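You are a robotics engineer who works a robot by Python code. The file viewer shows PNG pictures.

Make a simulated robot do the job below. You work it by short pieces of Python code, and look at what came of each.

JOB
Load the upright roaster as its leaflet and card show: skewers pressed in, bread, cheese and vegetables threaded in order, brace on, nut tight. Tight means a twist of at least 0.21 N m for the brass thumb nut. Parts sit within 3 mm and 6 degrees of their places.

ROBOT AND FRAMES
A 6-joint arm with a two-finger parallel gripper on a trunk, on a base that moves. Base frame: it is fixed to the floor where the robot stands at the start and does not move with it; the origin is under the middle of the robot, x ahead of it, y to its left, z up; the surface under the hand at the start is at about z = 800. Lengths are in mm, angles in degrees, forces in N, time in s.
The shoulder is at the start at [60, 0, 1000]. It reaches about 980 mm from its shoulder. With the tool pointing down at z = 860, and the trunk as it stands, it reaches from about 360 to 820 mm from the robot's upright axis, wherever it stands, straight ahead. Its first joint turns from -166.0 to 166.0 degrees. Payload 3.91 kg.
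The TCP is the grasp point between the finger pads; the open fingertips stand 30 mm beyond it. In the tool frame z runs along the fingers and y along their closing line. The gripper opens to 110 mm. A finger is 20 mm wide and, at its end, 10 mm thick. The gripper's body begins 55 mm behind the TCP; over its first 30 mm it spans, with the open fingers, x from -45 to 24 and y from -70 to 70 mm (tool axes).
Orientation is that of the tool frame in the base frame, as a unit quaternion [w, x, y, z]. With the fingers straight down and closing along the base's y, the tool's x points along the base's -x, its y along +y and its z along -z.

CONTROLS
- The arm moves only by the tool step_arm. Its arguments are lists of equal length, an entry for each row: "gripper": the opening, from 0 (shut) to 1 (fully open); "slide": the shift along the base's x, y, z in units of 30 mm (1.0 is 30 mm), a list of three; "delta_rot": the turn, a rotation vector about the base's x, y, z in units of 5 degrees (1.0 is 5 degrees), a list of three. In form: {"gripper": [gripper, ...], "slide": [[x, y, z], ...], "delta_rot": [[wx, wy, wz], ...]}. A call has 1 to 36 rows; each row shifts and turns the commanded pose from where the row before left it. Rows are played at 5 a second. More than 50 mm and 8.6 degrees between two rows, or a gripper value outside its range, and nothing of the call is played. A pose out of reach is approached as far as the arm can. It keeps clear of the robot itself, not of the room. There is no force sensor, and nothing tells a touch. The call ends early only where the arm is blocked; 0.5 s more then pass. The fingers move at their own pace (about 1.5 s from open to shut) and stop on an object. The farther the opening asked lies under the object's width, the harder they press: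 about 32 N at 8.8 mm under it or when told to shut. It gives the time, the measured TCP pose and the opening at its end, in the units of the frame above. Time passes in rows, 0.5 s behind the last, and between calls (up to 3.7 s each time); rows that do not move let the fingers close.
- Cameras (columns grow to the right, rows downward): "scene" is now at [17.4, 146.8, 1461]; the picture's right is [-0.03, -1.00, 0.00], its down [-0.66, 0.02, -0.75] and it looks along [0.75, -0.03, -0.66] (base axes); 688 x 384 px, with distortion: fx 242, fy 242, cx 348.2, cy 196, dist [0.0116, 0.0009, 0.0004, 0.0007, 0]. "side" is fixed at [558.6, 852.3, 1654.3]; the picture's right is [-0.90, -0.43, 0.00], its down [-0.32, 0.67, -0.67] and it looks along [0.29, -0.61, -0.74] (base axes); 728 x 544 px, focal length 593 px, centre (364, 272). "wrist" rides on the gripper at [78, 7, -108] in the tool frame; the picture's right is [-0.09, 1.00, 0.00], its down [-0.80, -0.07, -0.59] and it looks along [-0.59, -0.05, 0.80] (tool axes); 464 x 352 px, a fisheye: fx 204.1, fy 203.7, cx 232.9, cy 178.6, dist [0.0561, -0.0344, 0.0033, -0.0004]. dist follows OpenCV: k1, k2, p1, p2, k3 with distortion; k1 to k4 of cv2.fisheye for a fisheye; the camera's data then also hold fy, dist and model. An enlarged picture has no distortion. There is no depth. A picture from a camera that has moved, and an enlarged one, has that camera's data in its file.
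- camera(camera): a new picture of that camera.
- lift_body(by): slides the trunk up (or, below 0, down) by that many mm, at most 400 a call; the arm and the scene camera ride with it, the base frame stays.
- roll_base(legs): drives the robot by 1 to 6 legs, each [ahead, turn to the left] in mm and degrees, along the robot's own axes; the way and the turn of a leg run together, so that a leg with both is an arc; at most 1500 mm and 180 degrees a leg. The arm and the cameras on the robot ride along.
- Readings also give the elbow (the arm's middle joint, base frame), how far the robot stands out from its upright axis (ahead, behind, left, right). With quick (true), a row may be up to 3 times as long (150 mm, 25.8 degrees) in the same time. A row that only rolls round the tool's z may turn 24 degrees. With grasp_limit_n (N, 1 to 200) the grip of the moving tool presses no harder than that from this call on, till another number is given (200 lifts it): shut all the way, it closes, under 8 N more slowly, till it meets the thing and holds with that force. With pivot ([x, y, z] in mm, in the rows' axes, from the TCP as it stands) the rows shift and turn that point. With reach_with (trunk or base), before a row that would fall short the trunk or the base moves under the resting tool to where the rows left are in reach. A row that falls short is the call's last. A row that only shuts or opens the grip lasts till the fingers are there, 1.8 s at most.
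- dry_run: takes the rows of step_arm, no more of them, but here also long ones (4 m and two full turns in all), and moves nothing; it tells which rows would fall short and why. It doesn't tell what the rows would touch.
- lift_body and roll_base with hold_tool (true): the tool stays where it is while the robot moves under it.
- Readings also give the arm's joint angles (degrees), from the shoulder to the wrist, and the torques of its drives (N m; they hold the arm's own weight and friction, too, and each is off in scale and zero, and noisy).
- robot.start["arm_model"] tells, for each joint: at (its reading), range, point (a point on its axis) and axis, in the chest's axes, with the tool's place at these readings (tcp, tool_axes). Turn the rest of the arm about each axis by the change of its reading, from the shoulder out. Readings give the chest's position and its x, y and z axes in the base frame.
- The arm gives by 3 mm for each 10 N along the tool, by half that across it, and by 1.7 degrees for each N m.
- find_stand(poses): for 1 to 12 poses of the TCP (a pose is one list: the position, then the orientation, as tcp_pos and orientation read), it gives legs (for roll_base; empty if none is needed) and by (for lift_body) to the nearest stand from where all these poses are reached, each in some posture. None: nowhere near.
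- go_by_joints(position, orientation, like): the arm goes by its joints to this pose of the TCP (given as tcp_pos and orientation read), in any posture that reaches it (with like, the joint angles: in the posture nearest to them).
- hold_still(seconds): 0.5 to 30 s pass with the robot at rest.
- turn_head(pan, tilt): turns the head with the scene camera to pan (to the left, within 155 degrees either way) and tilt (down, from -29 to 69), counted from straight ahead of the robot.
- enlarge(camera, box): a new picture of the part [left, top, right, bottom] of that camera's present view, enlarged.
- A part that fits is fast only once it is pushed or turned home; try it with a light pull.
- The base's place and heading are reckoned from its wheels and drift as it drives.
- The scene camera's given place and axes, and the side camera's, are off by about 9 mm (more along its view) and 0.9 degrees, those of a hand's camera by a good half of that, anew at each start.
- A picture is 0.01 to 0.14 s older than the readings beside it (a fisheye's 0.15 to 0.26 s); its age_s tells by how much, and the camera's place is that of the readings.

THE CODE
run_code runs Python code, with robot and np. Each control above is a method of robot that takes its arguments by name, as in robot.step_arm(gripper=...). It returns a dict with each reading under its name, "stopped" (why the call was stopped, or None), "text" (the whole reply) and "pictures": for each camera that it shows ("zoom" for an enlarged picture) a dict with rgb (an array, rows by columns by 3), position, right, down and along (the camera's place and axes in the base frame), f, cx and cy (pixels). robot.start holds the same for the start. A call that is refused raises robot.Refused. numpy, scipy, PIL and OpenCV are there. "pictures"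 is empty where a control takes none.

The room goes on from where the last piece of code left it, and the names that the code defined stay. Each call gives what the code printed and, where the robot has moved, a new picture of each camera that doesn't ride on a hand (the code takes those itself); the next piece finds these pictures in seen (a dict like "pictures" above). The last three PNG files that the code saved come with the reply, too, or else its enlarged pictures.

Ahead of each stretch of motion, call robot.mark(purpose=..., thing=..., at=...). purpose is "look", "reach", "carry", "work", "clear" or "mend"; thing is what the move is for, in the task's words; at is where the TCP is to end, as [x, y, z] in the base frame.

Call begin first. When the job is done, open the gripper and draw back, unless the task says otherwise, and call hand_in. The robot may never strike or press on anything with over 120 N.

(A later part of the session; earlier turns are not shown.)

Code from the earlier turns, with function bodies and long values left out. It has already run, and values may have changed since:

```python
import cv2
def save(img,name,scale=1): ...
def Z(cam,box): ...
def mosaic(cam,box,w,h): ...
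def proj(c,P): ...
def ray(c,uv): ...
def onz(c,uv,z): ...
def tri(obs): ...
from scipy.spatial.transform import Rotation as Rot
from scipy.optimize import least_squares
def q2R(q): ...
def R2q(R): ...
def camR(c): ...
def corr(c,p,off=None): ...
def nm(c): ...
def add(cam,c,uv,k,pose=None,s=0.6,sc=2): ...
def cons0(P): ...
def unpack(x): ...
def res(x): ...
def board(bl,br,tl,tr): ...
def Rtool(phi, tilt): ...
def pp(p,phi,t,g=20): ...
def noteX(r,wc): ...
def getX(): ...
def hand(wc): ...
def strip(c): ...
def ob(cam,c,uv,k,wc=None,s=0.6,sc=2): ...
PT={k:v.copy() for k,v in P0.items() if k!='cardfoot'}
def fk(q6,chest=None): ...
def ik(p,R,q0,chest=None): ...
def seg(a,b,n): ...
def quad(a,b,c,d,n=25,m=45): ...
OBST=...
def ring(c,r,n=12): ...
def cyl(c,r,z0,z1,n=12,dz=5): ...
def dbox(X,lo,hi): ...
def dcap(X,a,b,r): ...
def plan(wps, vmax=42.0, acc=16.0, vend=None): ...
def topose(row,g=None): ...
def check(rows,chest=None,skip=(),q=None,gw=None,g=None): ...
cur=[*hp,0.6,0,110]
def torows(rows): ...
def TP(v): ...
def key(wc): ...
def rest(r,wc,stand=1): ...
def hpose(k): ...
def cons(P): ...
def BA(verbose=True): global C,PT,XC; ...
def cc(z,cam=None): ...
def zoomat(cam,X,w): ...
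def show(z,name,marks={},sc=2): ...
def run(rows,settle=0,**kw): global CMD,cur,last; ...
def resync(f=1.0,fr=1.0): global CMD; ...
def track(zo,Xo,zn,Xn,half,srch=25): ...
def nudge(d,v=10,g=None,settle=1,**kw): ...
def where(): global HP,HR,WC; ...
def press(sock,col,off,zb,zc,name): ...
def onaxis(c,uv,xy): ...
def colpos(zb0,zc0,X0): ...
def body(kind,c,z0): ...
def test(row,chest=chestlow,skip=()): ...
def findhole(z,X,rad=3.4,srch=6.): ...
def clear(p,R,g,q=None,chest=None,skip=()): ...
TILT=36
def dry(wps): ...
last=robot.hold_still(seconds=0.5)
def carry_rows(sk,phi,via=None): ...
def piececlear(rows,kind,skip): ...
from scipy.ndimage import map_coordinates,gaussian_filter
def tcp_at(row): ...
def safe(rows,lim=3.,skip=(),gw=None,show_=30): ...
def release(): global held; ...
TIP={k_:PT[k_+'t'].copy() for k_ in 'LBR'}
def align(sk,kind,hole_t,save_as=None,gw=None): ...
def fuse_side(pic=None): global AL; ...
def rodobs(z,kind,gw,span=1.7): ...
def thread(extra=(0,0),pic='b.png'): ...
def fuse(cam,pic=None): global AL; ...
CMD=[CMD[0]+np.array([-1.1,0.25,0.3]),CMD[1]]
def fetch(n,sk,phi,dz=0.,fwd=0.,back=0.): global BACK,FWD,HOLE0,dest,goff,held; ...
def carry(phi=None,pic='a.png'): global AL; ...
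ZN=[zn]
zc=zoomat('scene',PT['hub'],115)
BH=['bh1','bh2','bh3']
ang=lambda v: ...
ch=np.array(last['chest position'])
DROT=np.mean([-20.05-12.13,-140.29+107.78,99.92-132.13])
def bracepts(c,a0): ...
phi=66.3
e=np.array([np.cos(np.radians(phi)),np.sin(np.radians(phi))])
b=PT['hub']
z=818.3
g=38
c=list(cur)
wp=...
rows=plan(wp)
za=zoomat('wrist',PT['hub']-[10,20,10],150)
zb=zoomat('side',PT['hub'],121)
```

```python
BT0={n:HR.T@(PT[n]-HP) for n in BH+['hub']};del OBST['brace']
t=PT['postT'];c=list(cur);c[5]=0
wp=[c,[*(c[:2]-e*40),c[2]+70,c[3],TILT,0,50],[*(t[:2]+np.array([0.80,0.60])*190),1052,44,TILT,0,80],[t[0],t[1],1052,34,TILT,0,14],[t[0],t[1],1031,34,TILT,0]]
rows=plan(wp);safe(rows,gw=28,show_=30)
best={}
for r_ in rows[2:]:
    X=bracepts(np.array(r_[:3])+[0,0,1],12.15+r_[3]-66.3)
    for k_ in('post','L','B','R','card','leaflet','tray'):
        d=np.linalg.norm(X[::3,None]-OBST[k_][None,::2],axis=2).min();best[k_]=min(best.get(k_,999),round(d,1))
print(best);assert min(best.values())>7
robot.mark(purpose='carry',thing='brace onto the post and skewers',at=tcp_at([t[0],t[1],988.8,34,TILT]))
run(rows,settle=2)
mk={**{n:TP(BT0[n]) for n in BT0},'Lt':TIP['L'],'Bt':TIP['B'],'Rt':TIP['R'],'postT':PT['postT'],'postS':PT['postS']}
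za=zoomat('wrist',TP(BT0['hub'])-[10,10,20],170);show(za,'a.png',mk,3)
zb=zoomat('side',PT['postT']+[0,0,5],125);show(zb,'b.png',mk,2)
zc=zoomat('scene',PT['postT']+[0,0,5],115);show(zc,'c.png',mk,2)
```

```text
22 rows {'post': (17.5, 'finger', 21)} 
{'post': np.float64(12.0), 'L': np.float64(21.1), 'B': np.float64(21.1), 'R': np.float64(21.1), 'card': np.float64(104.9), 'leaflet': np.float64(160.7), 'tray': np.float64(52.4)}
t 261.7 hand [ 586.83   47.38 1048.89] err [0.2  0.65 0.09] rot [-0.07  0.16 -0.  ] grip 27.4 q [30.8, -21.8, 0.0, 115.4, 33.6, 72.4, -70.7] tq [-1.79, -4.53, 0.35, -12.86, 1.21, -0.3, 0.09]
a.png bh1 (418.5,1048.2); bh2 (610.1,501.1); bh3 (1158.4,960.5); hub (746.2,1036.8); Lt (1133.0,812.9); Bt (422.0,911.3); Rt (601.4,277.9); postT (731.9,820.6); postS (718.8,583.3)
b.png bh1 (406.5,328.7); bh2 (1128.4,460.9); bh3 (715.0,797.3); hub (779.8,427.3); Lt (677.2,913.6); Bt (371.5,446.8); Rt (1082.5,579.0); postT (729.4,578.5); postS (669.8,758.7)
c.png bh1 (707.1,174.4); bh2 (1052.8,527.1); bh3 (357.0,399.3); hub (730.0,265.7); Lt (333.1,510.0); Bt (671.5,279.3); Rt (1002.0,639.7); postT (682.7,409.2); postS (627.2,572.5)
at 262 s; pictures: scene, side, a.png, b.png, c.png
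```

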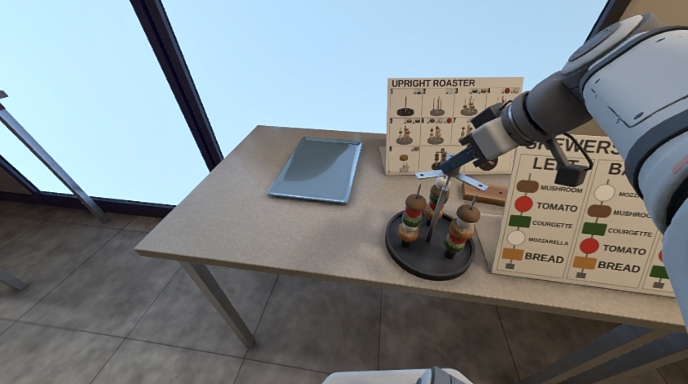

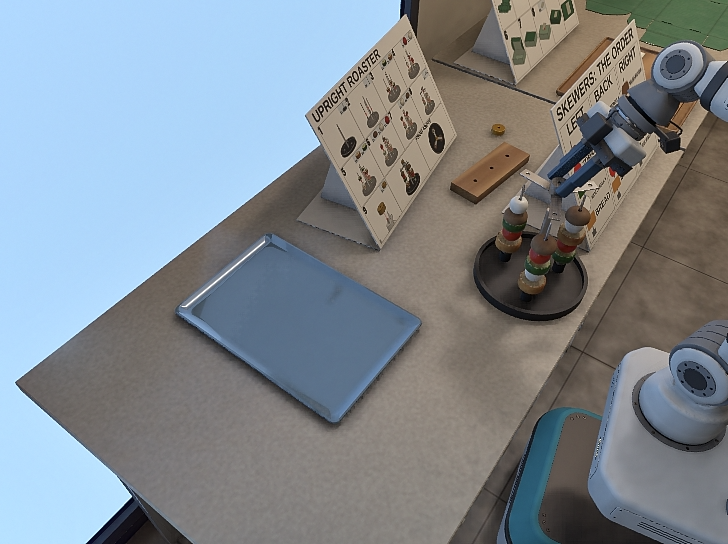

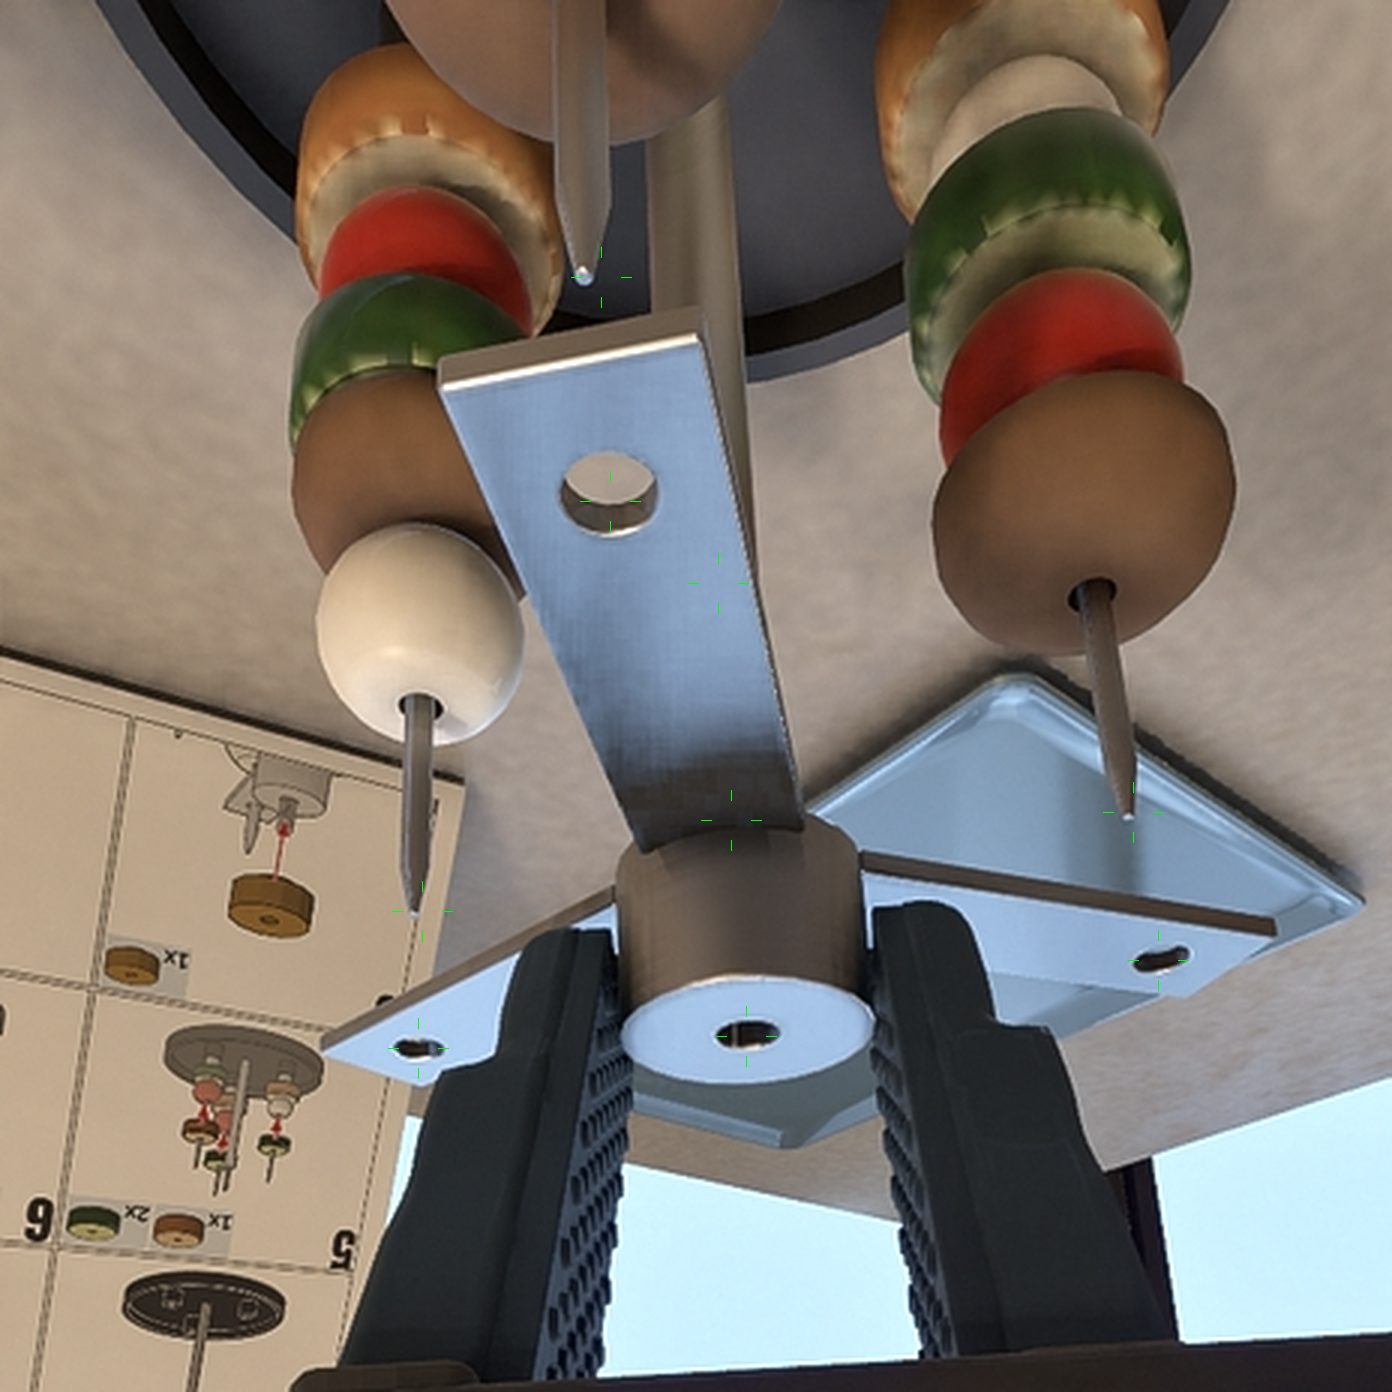

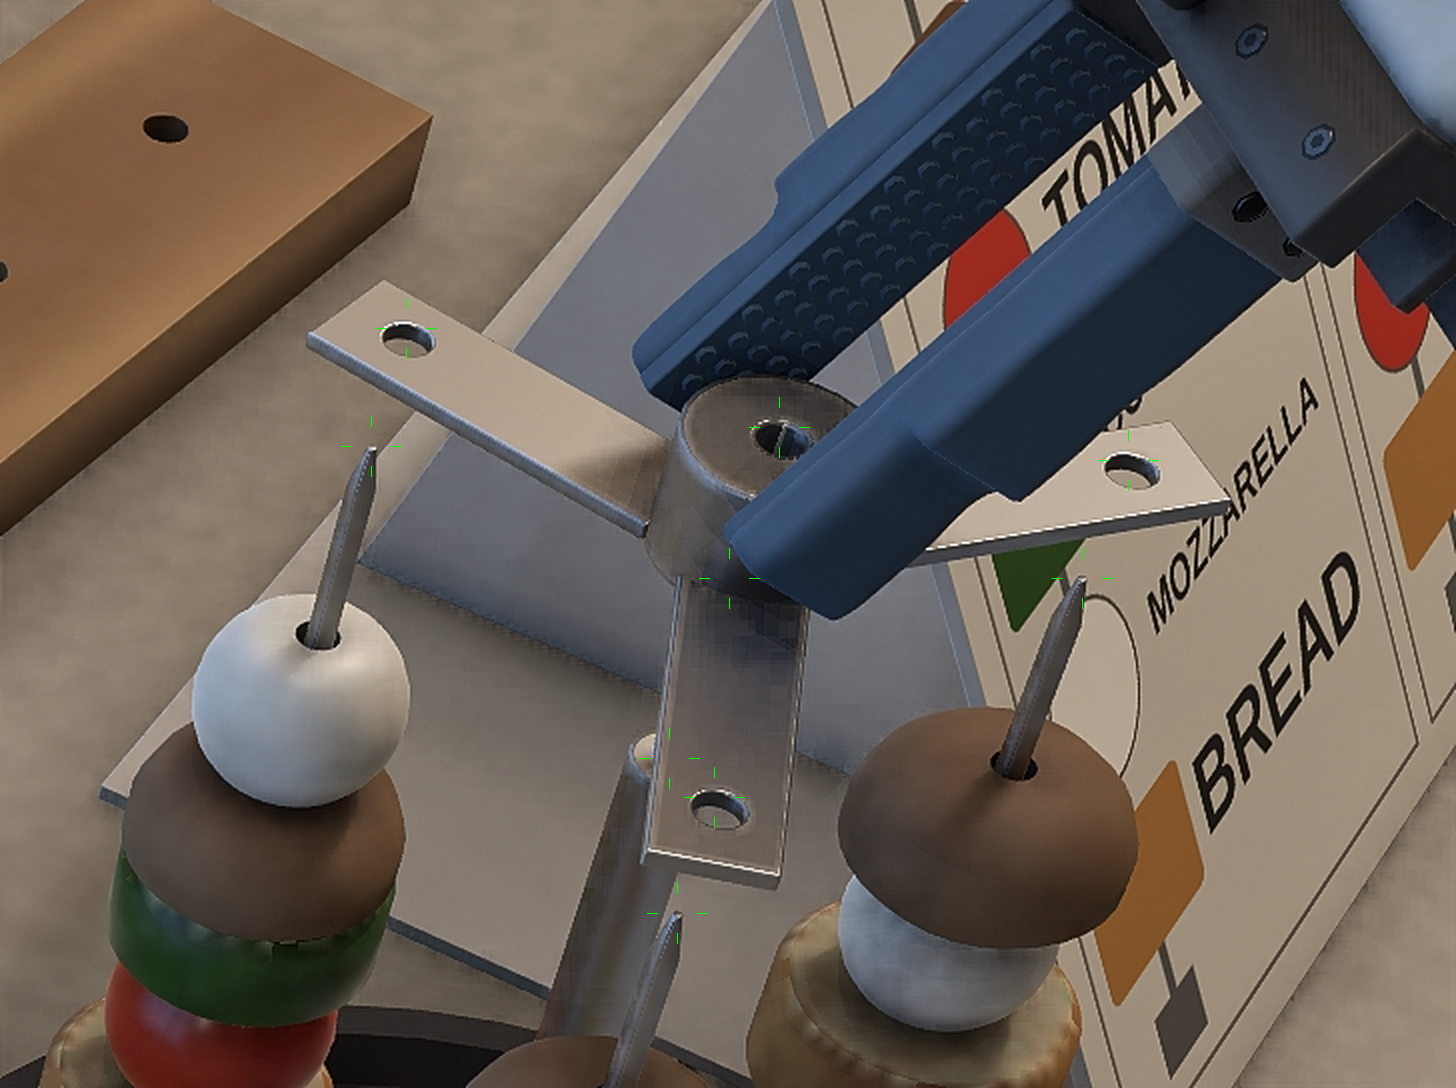

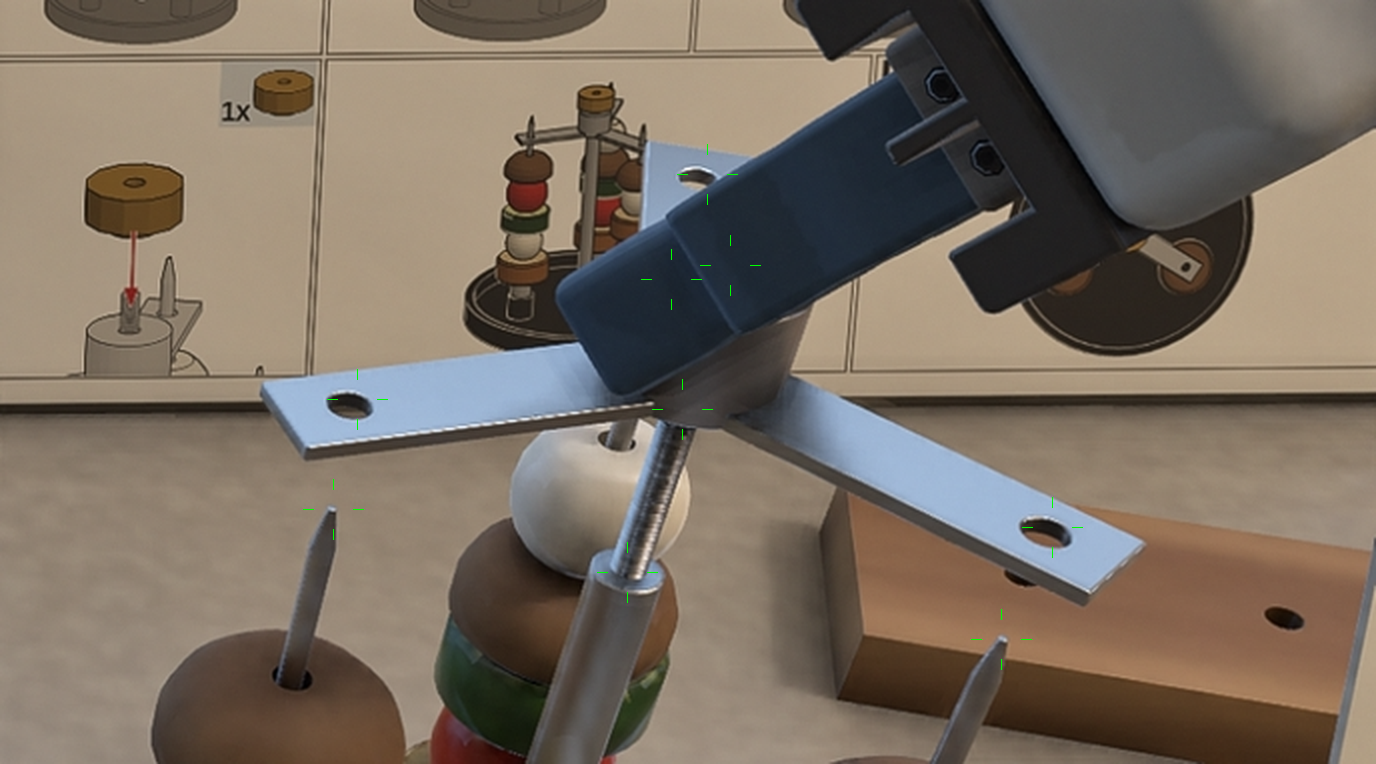

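```python
cb_,cc_,cw_=cc(zb),cc(zc),cc(za)
ARM=np.array([[58*np.cos(a),58*np.sin(a),0] for a in np.radians([-20.1,-140.1,99.9])]+[[0,0,17.]])
oS={0:(408.5,339.5),1:(1132,471),2:(720,808),3:(781.5,439)};oC={0:(697,177),1:(1045.5,532),2:(350,405)};oW={0:(418,1048.5),1:(608.5,494),2:(1162,959),3:(747,1035)}
tS={'B':(373.5,448),'R':(1084,579),'L':(679,913.5)};tC={'L':(332,509),'R':(1003,638)};tW={'B':(414,914),'L':(1128,815.5),'R':(584,275)}
def f(x):
    B=x[:3]+ARM@Rot.from_rotvec(np.radians(x[3:6])).as_matrix().T;r=[];cw=corr(cw_,x[6:12])
    for c_,o,t_,s_,d in((cb_,oS,tS,2,x[12:14]),(cc_,oC,tC,2,x[14:16]),(cw,oW,tW,3,np.zeros(2))):
        for i,uv in o.items(): r+=list((proj(c_,B[i])+d-np.array(uv)/s_)/0.5)
        for k_,uv in t_.items(): r+=list((proj(c_,TIP[k_])+d-np.array(uv)/s_)/0.6)
    return np.concatenate([r,x[6:9]/1.2,x[9:12]/0.3,x[12:16]/0.7])
s=least_squares(f,np.concatenate([[597,54,1014],np.zeros(13)]));x=s.x;print(s.cost,x)
B=x[:3]+ARM@Rot.from_rotvec(np.radians(x[3:6])).as_matrix().T
for i,k_ in enumerate('BRL'): print(k_,B[i]-TIP[k_])
print('hub bottom - post top',x[:3]-[0,0,2.5]-PT['postT']);BX=x.copy()
```

```text
8.038990245465772 [ 596.61   55.4  1014.24   -0.2     0.04   -0.05    1.26   -0.59    1.16    0.02   -0.     -0.04    0.89    0.25   -0.23   -0.54]
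B [-0.83  1.38 21.29]
R [-0.74  1.26 21.37]
L [-0.71  1.71 21.23]
hub bottom - post top [-0.74  1.45  7.17]
at 262 s; pictures: none, as the robot has not moved
```

```python
robot.mark(purpose='work',thing='set the brace down over the post and skewers',at=tcp_at([597.3,54,989.8,34,TILT]))
d=np.array([0.75,-1.45,-4.7]);nudge(d,v=6,settle=1)
def bracetrack(zb0,zc0,B0,d):
    zb1=zoomat('side',PT['postT']+[0,0,5],125);zc1=zoomat('scene',PT['postT']+[0,0,5],115);D=[]
    for i in(1,2):
        ub,mb=track(zb0,B0[i],zb1,B0[i]+d,16,14);uc,mc=track(zc0,B0[i],zc1,B0[i]+d,14,12)
        X,e=tri([(cc(zb1),ub),(cc(zc1),uc)]);D.append(X-B0[i]);print(i,X-B0[i],e,round(mb,2),round(mc,2))
    return np.mean(D,0),zb1,zc1
dd,zb1,zc1=bracetrack(zb,zc,B,d);print('offset now',BX[:3]+dd-[0,0,2.5]-PT['postT'])
show(zc1,'c.png',{},1)
```

```text
t 262.5 hand [ 587.93   45.67 1044.07] err [ 0.55  0.4  -0.03] rot [-0.09  0.15  0.06] grip 27.4 q [31.1, -21.5, 0.0, 115.9, 33.8, 71.9, -71.4] tq [-1.95, -4.25, 0.53, -12.91, 1.17, -0.26, 0.11]
1 [ 1.09 -2.03 -4.57] [0.08 0.08] 0.93 0.98
2 [ 1.11 -2.01 -4.48] [0.11 0.11] 0.92 0.96
offset now [ 0.36 -0.57  2.65]
c.png
at 263 s; pictures: scene, side, c.png
```

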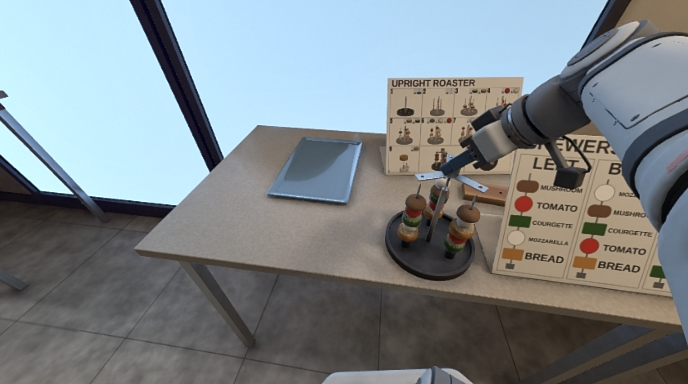

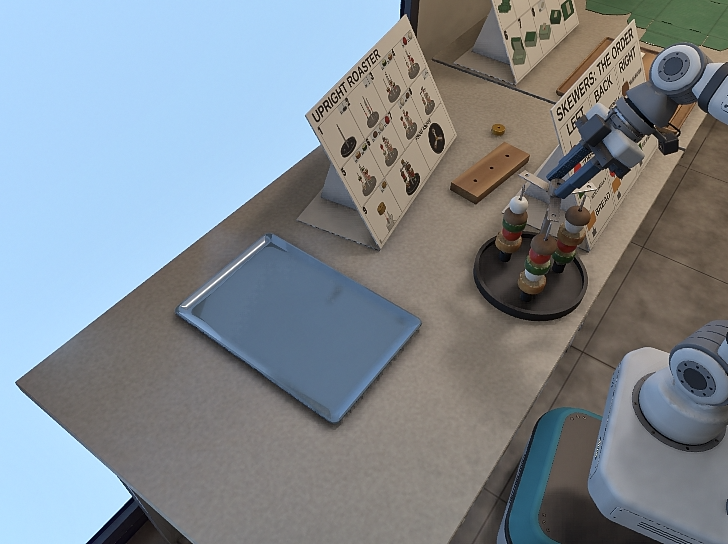

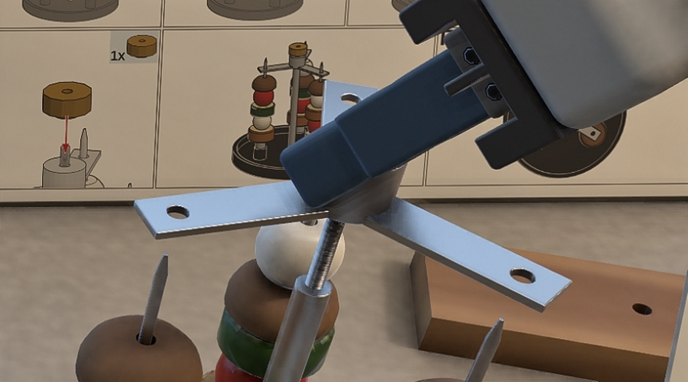

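```python
B1=B+dd;d=np.array([-0.2,0.35,-10.]);nudge(d,v=5,settle=0)
dd2,zb2,zc2=bracetrack(zb1,zc1,B1,d);z_b=BX[2]+dd[2]+dd2[2]-2.5;print('offset now',BX[:3]+dd+dd2-[0,0,2.5]-PT['postT'])
if dd2[2]<-9:
    d=np.array([0,0,970.5-z_b-1.0]);nudge(d,v=7,settle=1)
    zb=zoomat('side',PT['postS']+[0,0,10],125);show(zb,'b.png',{'postT':PT['postT'],'hubtop':PT['postS']+[0,0,19.5]},1)
    zc=zoomat('scene',PT['postS']+[0,0,10],115);show(zc,'c.png',{'postS':PT['postS'],**{k_:np.array([*TIP[k_][:2],973]) for k_ in 'LBR'}},2)
```

```text
t 263.4 hand [ 587.4    46.19 1034.28] err [0.22 0.56 0.18] rot [-0.09  0.15  0.06] grip 27.4 q [31.1, -21.6, 0.0, 117.5, 34.1, 70.7, -72.4] tq [-1.92, -4.8, 0.45, -12.3, 1.39, -0.38, 0.07]
1 [-0.19 -0.09 -9.96] [0.22 0.22] 0.96 0.98
2 [-0.39  0.1  -9.88] [0.16 0.16] 0.88 0.97
offset now [ 0.07 -0.57 -7.27]
t 264.7 hand [ 588.5   47.7 1009.1] err [1.32 2.07 2.79] rot [0.06 0.06 0.04] grip 27.4 q [31.0, -21.4, 0.0, 121.5, 35.2, 67.1, -74.9] tq [-1.31, -3.44, 0.55, -9.72, 0.4, 0.11, 0.06]
b.png postT (388.0,213.6); hubtop (374.9,252.6)
c.png postS (685.4,441.0); L (368.4,472.7); B (699.9,240.0); R (1015.3,604.7)
at 265 s; pictures: scene, side, b.png, c.png
```

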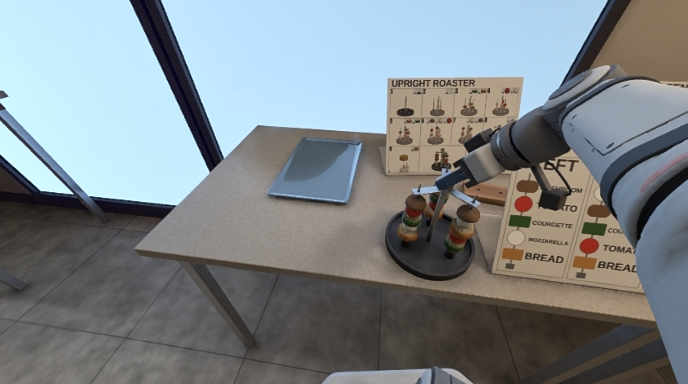

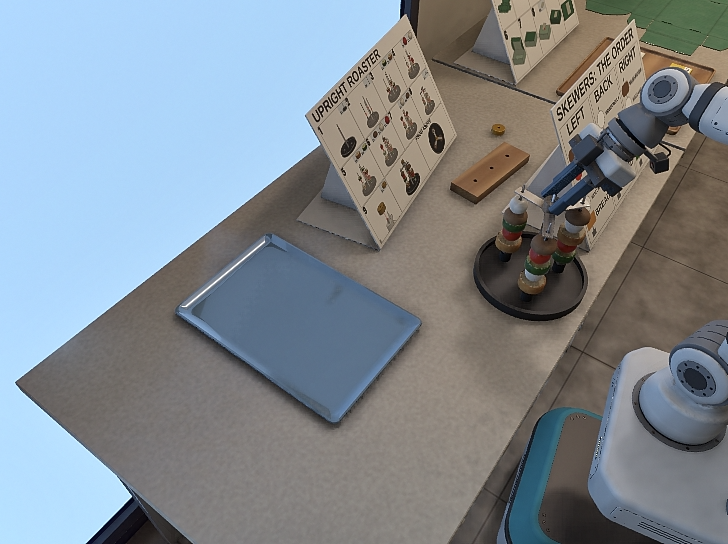

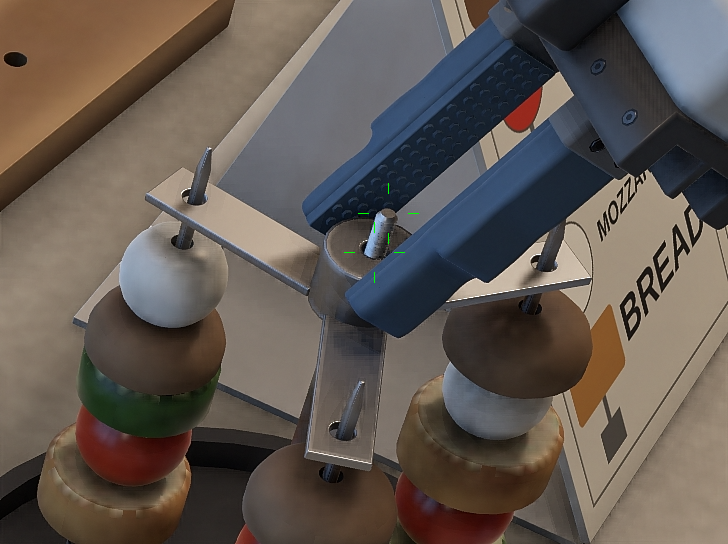

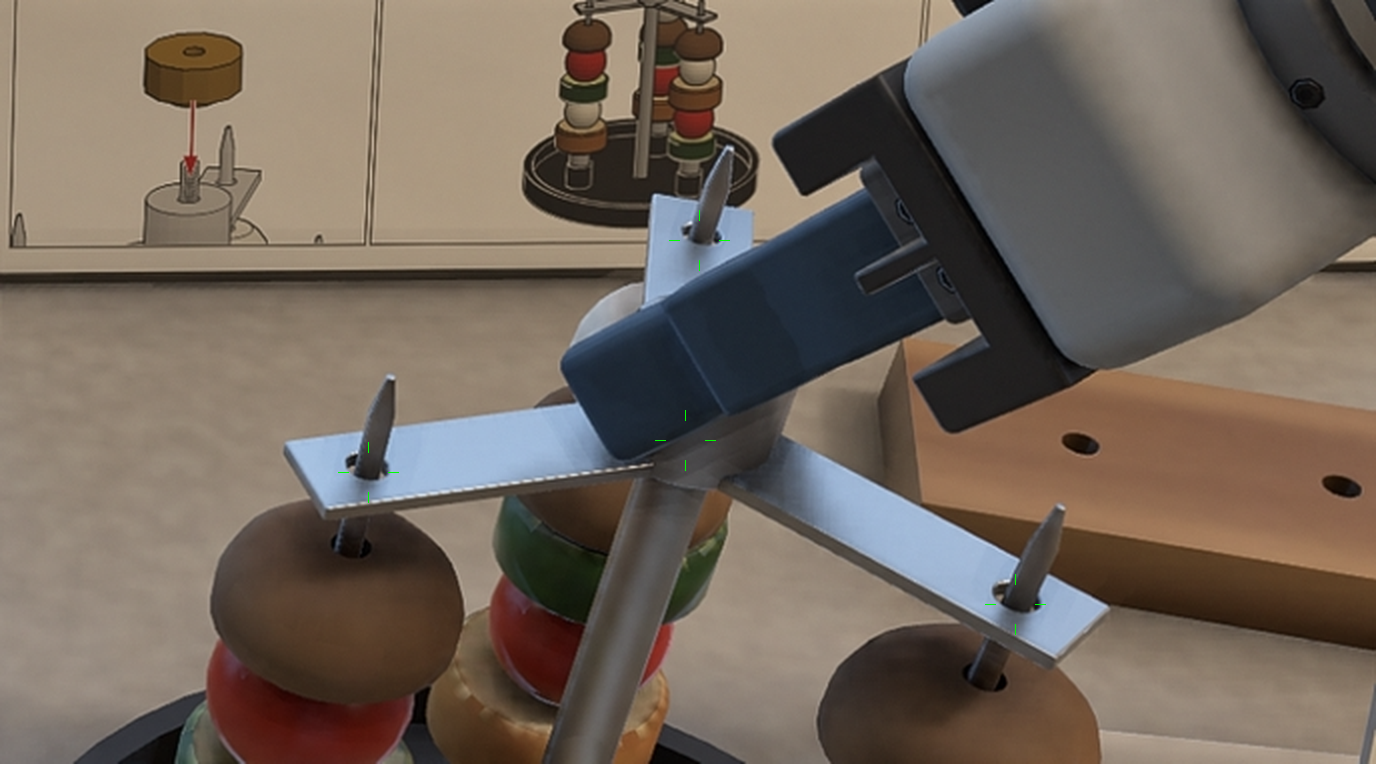

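```python
o=list(cur);o[2]+=1.6
robot.mark(purpose='clear',thing='brace',at=tcp_at([o[0],o[1],o[2]+240,34,TILT]))
run([o,o,o[:5]+[39]])
zb=zoomat('side',PT['postS']+[0,0,10],125);show(zb,'a.png',{'postT':PT['postT'],'hubtop':PT['postS']+[0,0,20]},1)
last=robot.lift_body(by=240);CMD=[CMD[0]+[0,0,240],CMD[1]];cur[2]+=240;where();print(last['chest position'],np.array(last['tcp_pos'])-CMD[0])
OBST['brace']=bracepts(PT['postS']+[0,0,20],-20.1)
mk={'postT':PT['postT'],'hubtop':PT['postS']+[0,0,20],**{k_:np.array([*TIP[k_][:2],973.5]) for k_ in 'LBR'}}
zb=zoomat('side',PT['postS']+[0,0,-10],125);show(zb,'b.png',mk,2)
zc=zoomat('scene',PT['postS']+[0,0,0],115);show(zc,'c.png',mk,1)
BA(False);print(PT['nut'],PT['postT'],PT['postS'])
```

```text
t 265.6 hand [ 587.34   46.25 1008.12] err [0.16 0.62 0.21] rot [0.03 0.06 0.  ] grip 39.3 q [31.1, -21.6, 0.0, 121.6, 35.1, 67.2, -74.9] tq [-1.75, -4.39, 0.36, -12.17, 0.91, -0.16, 0.11]
a.png postT (388.0,213.6); hubtop (375.4,251.3)
[205.7, 111.7, 1053.1] [ 0.22  0.67 -0.21]
b.png postT (811.0,322.3); hubtop (785.7,397.8); L (724.7,758.7); B (425.3,293.0); R (1125.3,425.4)
c.png postT (361.7,146.1); hubtop (355.0,165.5); L (224.1,210.5); B (359.9,90.0); R (461.3,276.3)
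[ 791.72 -366.91  812.38] [ 597.34   53.95 1004.61] [597.41  53.94 970.53]
at 269 s; pictures: scene, side, a.png, b.png, c.png
```

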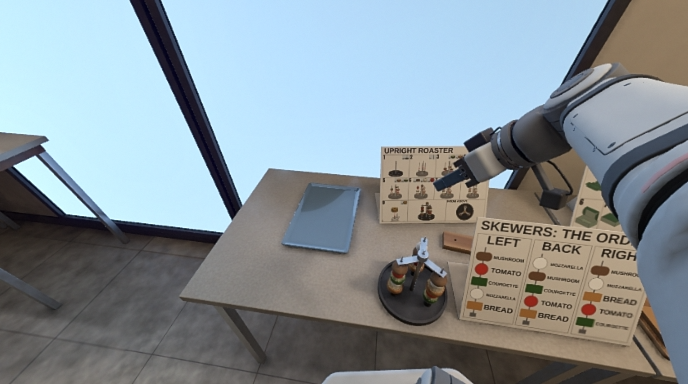

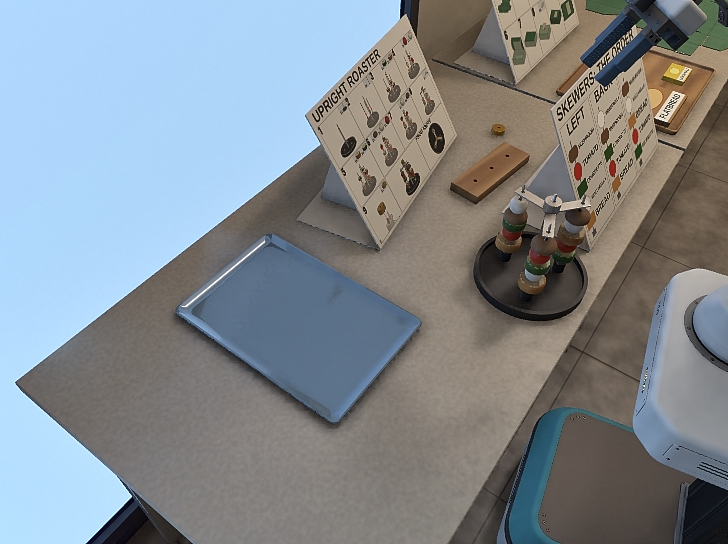

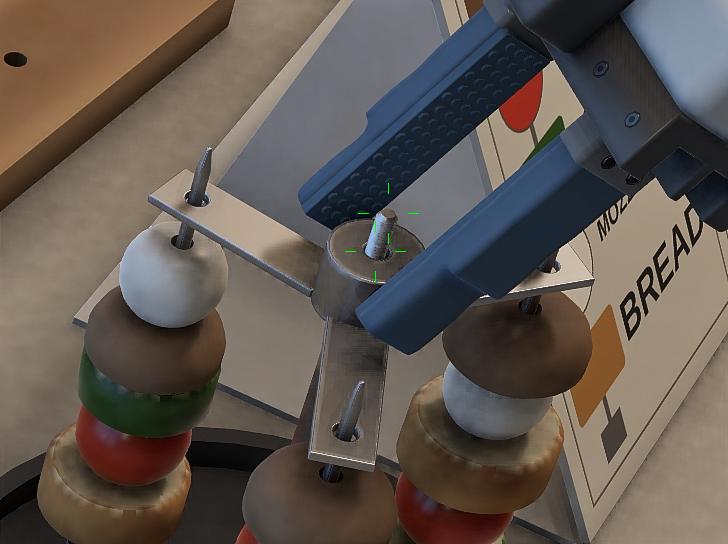

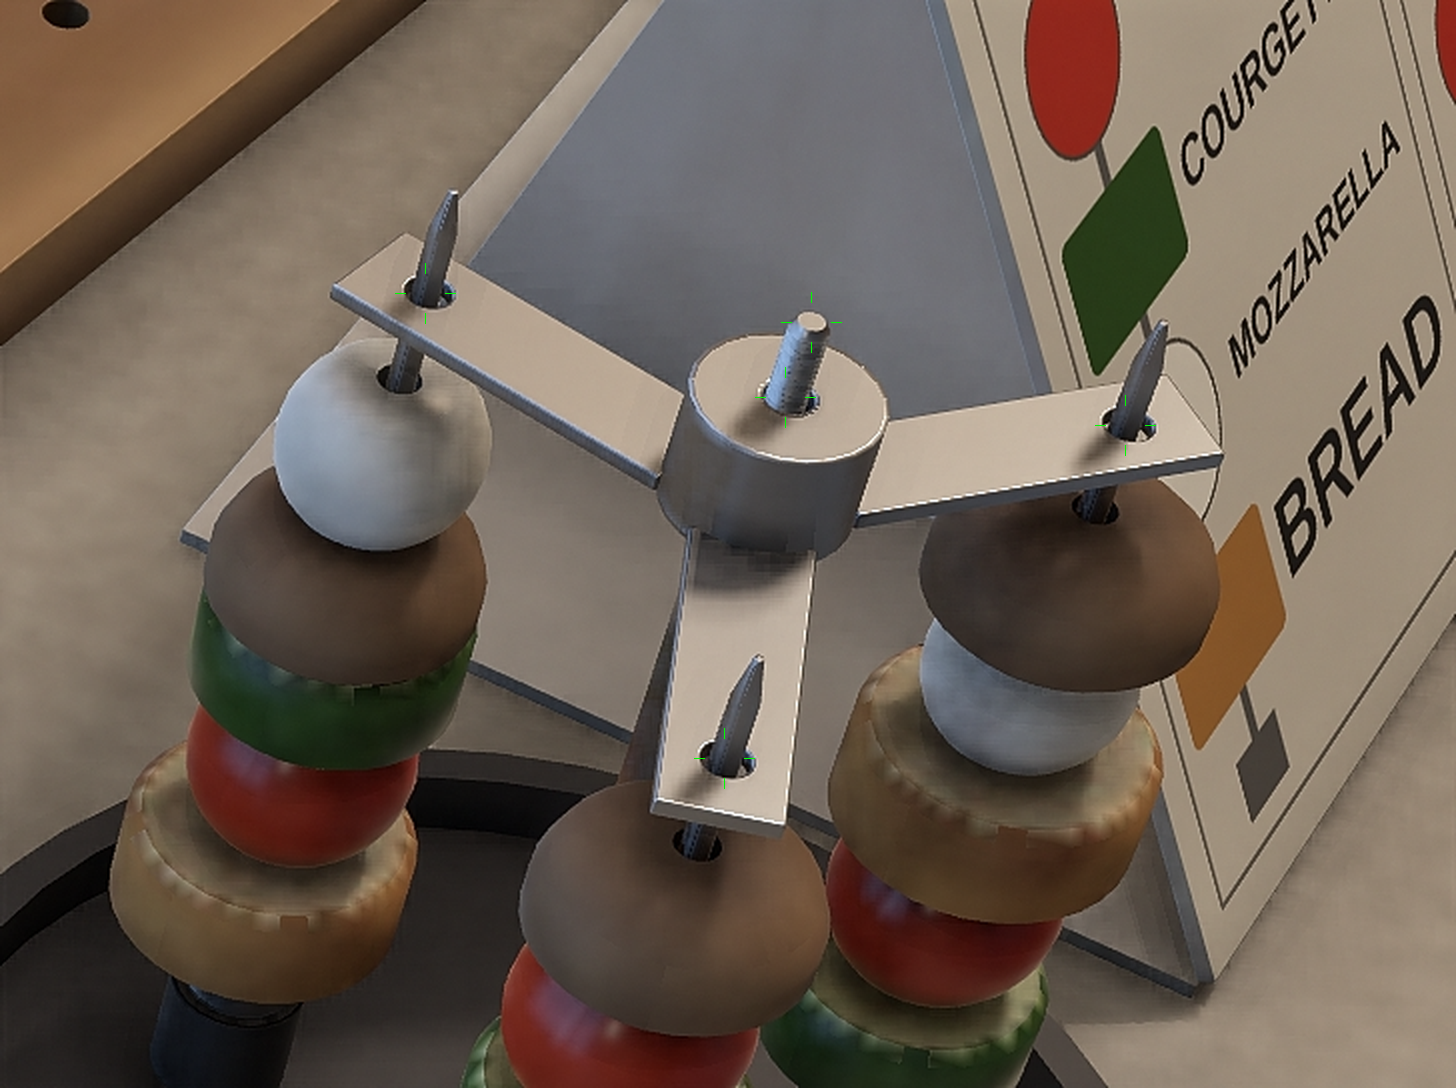

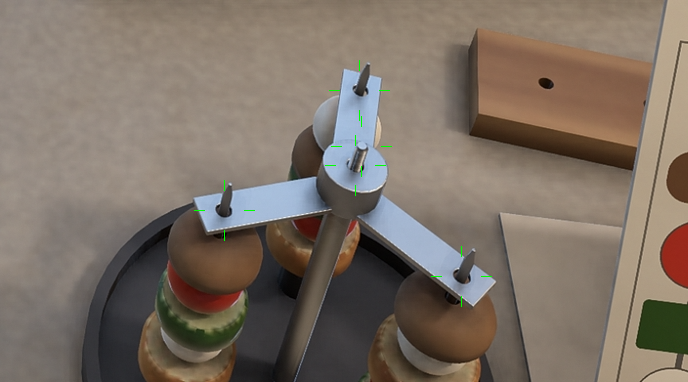

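```python
def rectify(z,c0,half=22,res=12):
    g=(np.arange(2*half*res)+.5)/res-half;X,Y=np.meshgrid(g,-g)
    P=np.stack([c0[0]+X,c0[1]+Y,np.full_like(X,c0[2])],-1);u=(proj(cc(z),P)-.5).astype(np.float32)
    return cv2.remap(z['rgb'],u[...,0],u[...,1],cv2.INTER_CUBIC)
def flats(z,c0,rs=np.arange(13,17,0.1),skip=None):
    c=cc(z);img=gaussian_filter(z['rgb'].astype(np.float32),(0.5,0.5,0));best=[]
    for a in np.arange(0,30,1.):
        for r in rs:
            A=np.radians(a+30*np.arange(12))[:,None];s=np.linspace(-3,3,7)[None]
            def val(rr):
                P=np.stack([c0[0]+rr*np.cos(A)-s*np.sin(A),c0[1]+rr*np.sin(A)+s*np.cos(A),c0[2]+0*A*s],-1);u=proj(c,P)-.5
                return np.stack([map_coordinates(img[...,k_],[u[...,1],u[...,0]],order=1) for k_ in range(3)],-1)
            best.append((np.linalg.norm(val(r+.2)-val(r-.2),axis=-1).mean(),a,r))
    return max(best)
zn=zoomat('side',PT['nut'],121);print(flats(zn,PT['nut']));save(rectify(zn,PT['nut']),'a.png')
OBST['block']=quad([752,-95,821],[818,-116,821],[695,-285,821],[761,-306,821],10,25)
OBST['table']=np.concatenate([OBST['table'],quad([740,-330,800],[850,-330,800],[740,-420,800],[850,-420,800],20,20)])
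n=PT['nut'];c=list(cur)
wp=[c,[690,-130,1200,45,12,42,100],[n[0],n[1],1060,60,0,42,90],[n[0],n[1],850,60,0,42]]
rows=plan(wp);safe(rows,show_=60);check(plan([rows[-1],[n[0],n[1],810.5,60,0,42]]),q=np.array([43,55,57,0,66,-100.]))
```

```text
(np.float32(26.574612), np.float64(25.0), np.float64(15.199999999999992))
   21 rows {'table': (42.0, 'finger', 20), 'block': (42.9, 'finger', 20)} 
4 rows; joints [  43.   61.   57.   -0.   59. -102.] [  43.   64.   57.   -0.   62. -102.] maxstep [0. 1. 0. 0. 1. 0.] {'card': (33.7, 'elbow', 3), 'table': (2.5, 'finger', 3), 'block': (33.0, 'finger', 3)}
at 269 s; pictures: scene, side, a.png
```

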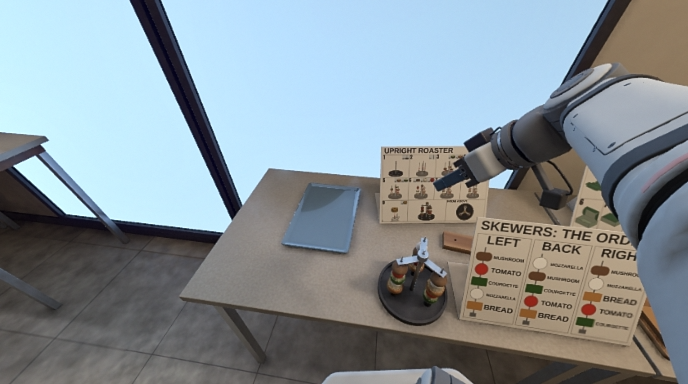

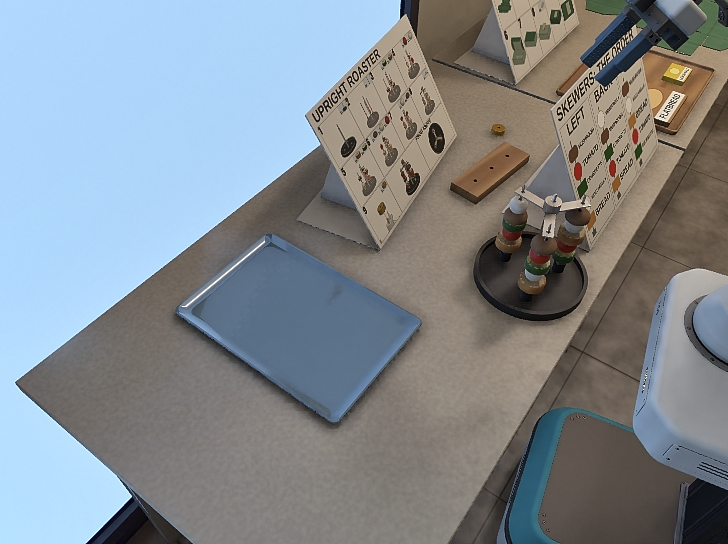

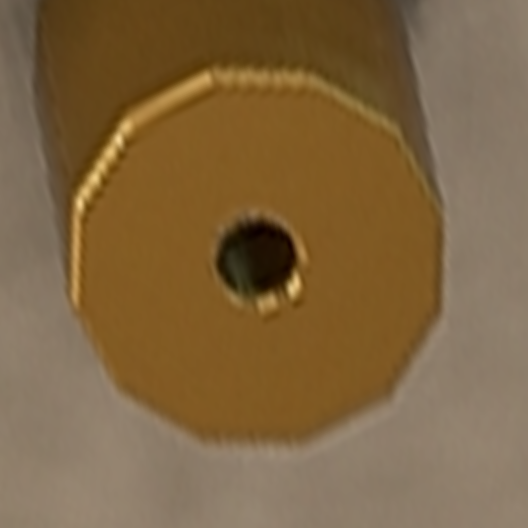

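```python
wp=[c,[690,-130,1200,45,12,42,100],[n[0],n[1],1060,59,0,42,90],[n[0]-0.3,n[1],840,59,0,42]]
rows=plan(wp)
robot.mark(purpose='reach',thing='brass thumb nut',at=tcp_at([n[0],n[1],810.5,59,0]))
run(rows,settle=2)
za=zoomat('wrist',PT['nut']+[0,0,10],110);show(za,'a.png',{'n':PT['nut'],'ax':np.array([*HP[:2],812.4])},2);print(findhole(za,PT['nut'],rad=3))
zb=zoomat('side',PT['nut']+[0,0,10],121);show(zb,'b.png',{'n':PT['nut']},1)
```

```text
t 273.6 hand [ 791.38 -366.7   861.94] err [-0.03  0.21 -0.06] rot [0.   0.   0.05] grip 41.9 q [42.7, 61.4, 0.0, 57.4, 0.0, 61.2, -101.2] tq [-1.92, -34.46, 0.32, -10.75, 0.11, -0.09, 0.12]
a.png n (460.6,452.1); ax (464.3,452.0)
(array([250.78, 242.45]), 0.6972886919975281)
b.png n (364.1,298.6)
at 274 s; pictures: scene, side, a.png, b.png
```

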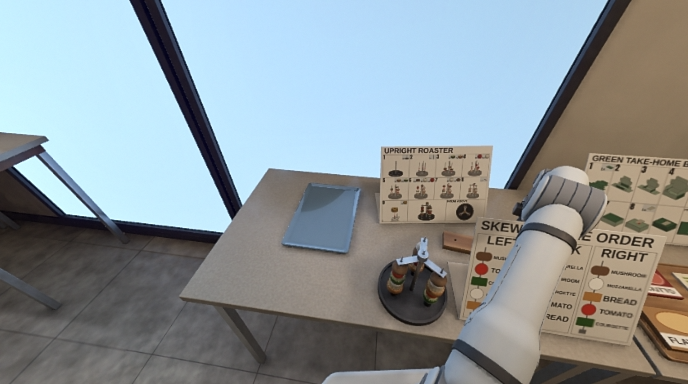

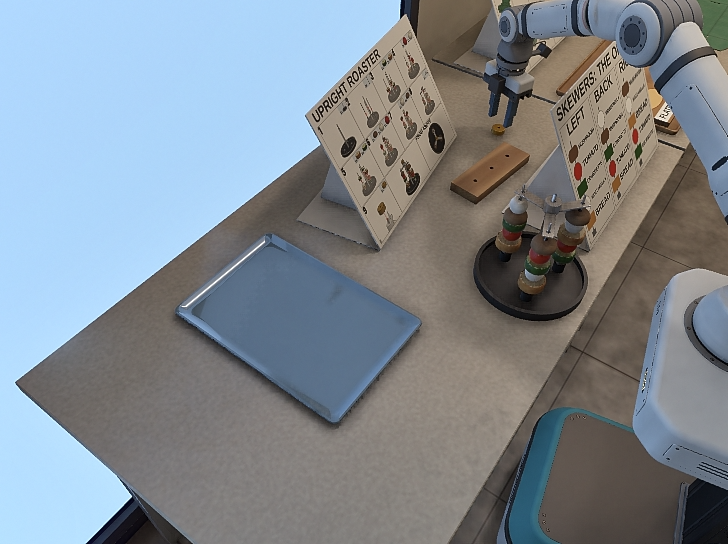

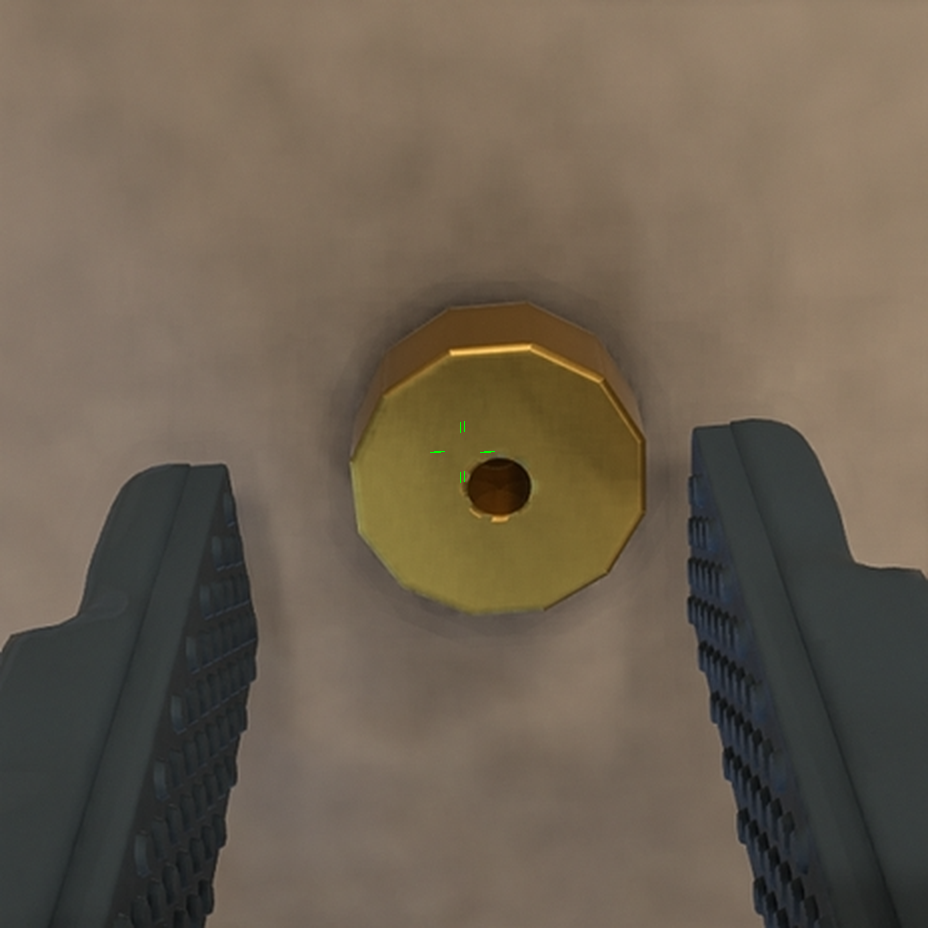

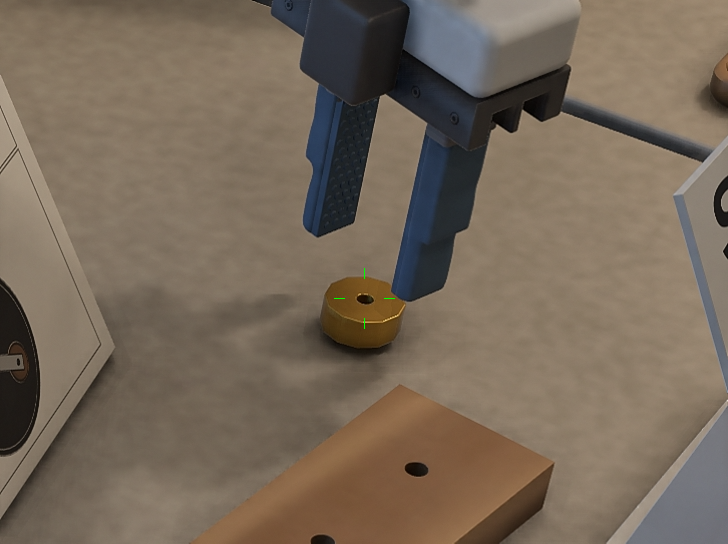

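```python
X,e=tri([(cc(za),np.array((499,487))/2),(cc(zb),(365.3,298.7))]);print(X,e)
print(flats(za,X,rs=np.arange(14,16.6,0.1)))
for zz in(814.3,815.3): print(onz(cc(za),np.array((499,487))/2,zz))
print(onz(cc(za),np.array((487,303))/2,800.3)-X,onz(cc(za),np.array((491,347))/2,X[2])-X)
NUT=X.copy()
```

```text
[ 790.16 -362.42  815.47] [0.25 0.25]
(np.float32(42.14961), np.float64(29.0), np.float64(15.299999999999995))
[ 790.2  -361.96  814.3 ]
[ 789.95 -362.38  815.3 ]
[ -7.65 -12.43 -15.17] [ -8.32 -13.16   0.  ]
at 274 s; pictures: none, as the robot has not moved
```

```python
n=NUT;rows=plan([cur,[n[0],n[1],826,59,0,42,0,14],[n[0],n[1],812.2,59,0,42,0,12]])
run(list(rows)+[rows[-1],list(rows[-1][:5])+[0]],grasp_limit_n=200)
za=zoomat('wrist',NUT,110);show(za,'a.png',{'n':NUT,'ax':np.array([*HP[:2],NUT[2]])},1)
assert 28<last['grip_width']<33
t=PT['postT'];c=list(cur)
wp=[c,[c[0],c[1],1000,75,0,0,110],[755,-70,1060,125,0,0,90],[t[0],t[1],1052,158,0,0,18],[t[0],t[1],1020.5,158,0,0]]
rows=plan(wp);safe(rows,lim=2,gw=31,show_=45);print(rows.round()[::2])
```

```text
t 275.7 hand [ 790.2  -361.88  834.32] err [0.04 0.55 0.12] rot [0.06 0.03 0.05] grip 31.1 q [42.5, 62.9, 0.0, 58.9, -0.1, 58.3, -100.9] tq [-1.41, -35.44, 0.29, -10.59, 0.16, -0.03, 0.04]
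a.png n (231.7,244.0); ax (233.3,246.2)
   25 rows {'card': (39.5, 'finger', 18), 'post': (12.5, 'finger', 24), 'R': (34.0, 'finger', 24), 'L': (34.4, 'finger', 24), 'table': (8.0, 'finger', 0), 'brace': (22.2, 'finger', 24), 'block': (32.8, 'finger', 0)} 
[[ 790. -362.  820.   60.    0.    0.]
 [ 790. -362.  875.   64.    0.    0.]
 [ 790. -357.  946.   71.    0.    0.]
 [ 786. -325.  998.   81.    0.    0.]
 [ 779. -270. 1019.   91.    0.    0.]
 [ 772. -212. 1031.  101.    0.    0.]
 [ 765. -154. 1043.  111.    0.    0.]
 [ 754.  -97. 1053.  121.    0.    0.]
 [ 723.  -48. 1058.  131.    0.    0.]
 [ 678.   -9. 1056.  141.    0.    0.]
 [ 631.   28. 1054.  151.    0.    0.]
 [ 600.   52. 1047.  158.    0.    0.]
 [ 597.   54. 1020.  158.    0.    0.]]
at 276 s; pictures: scene, side, a.png
```

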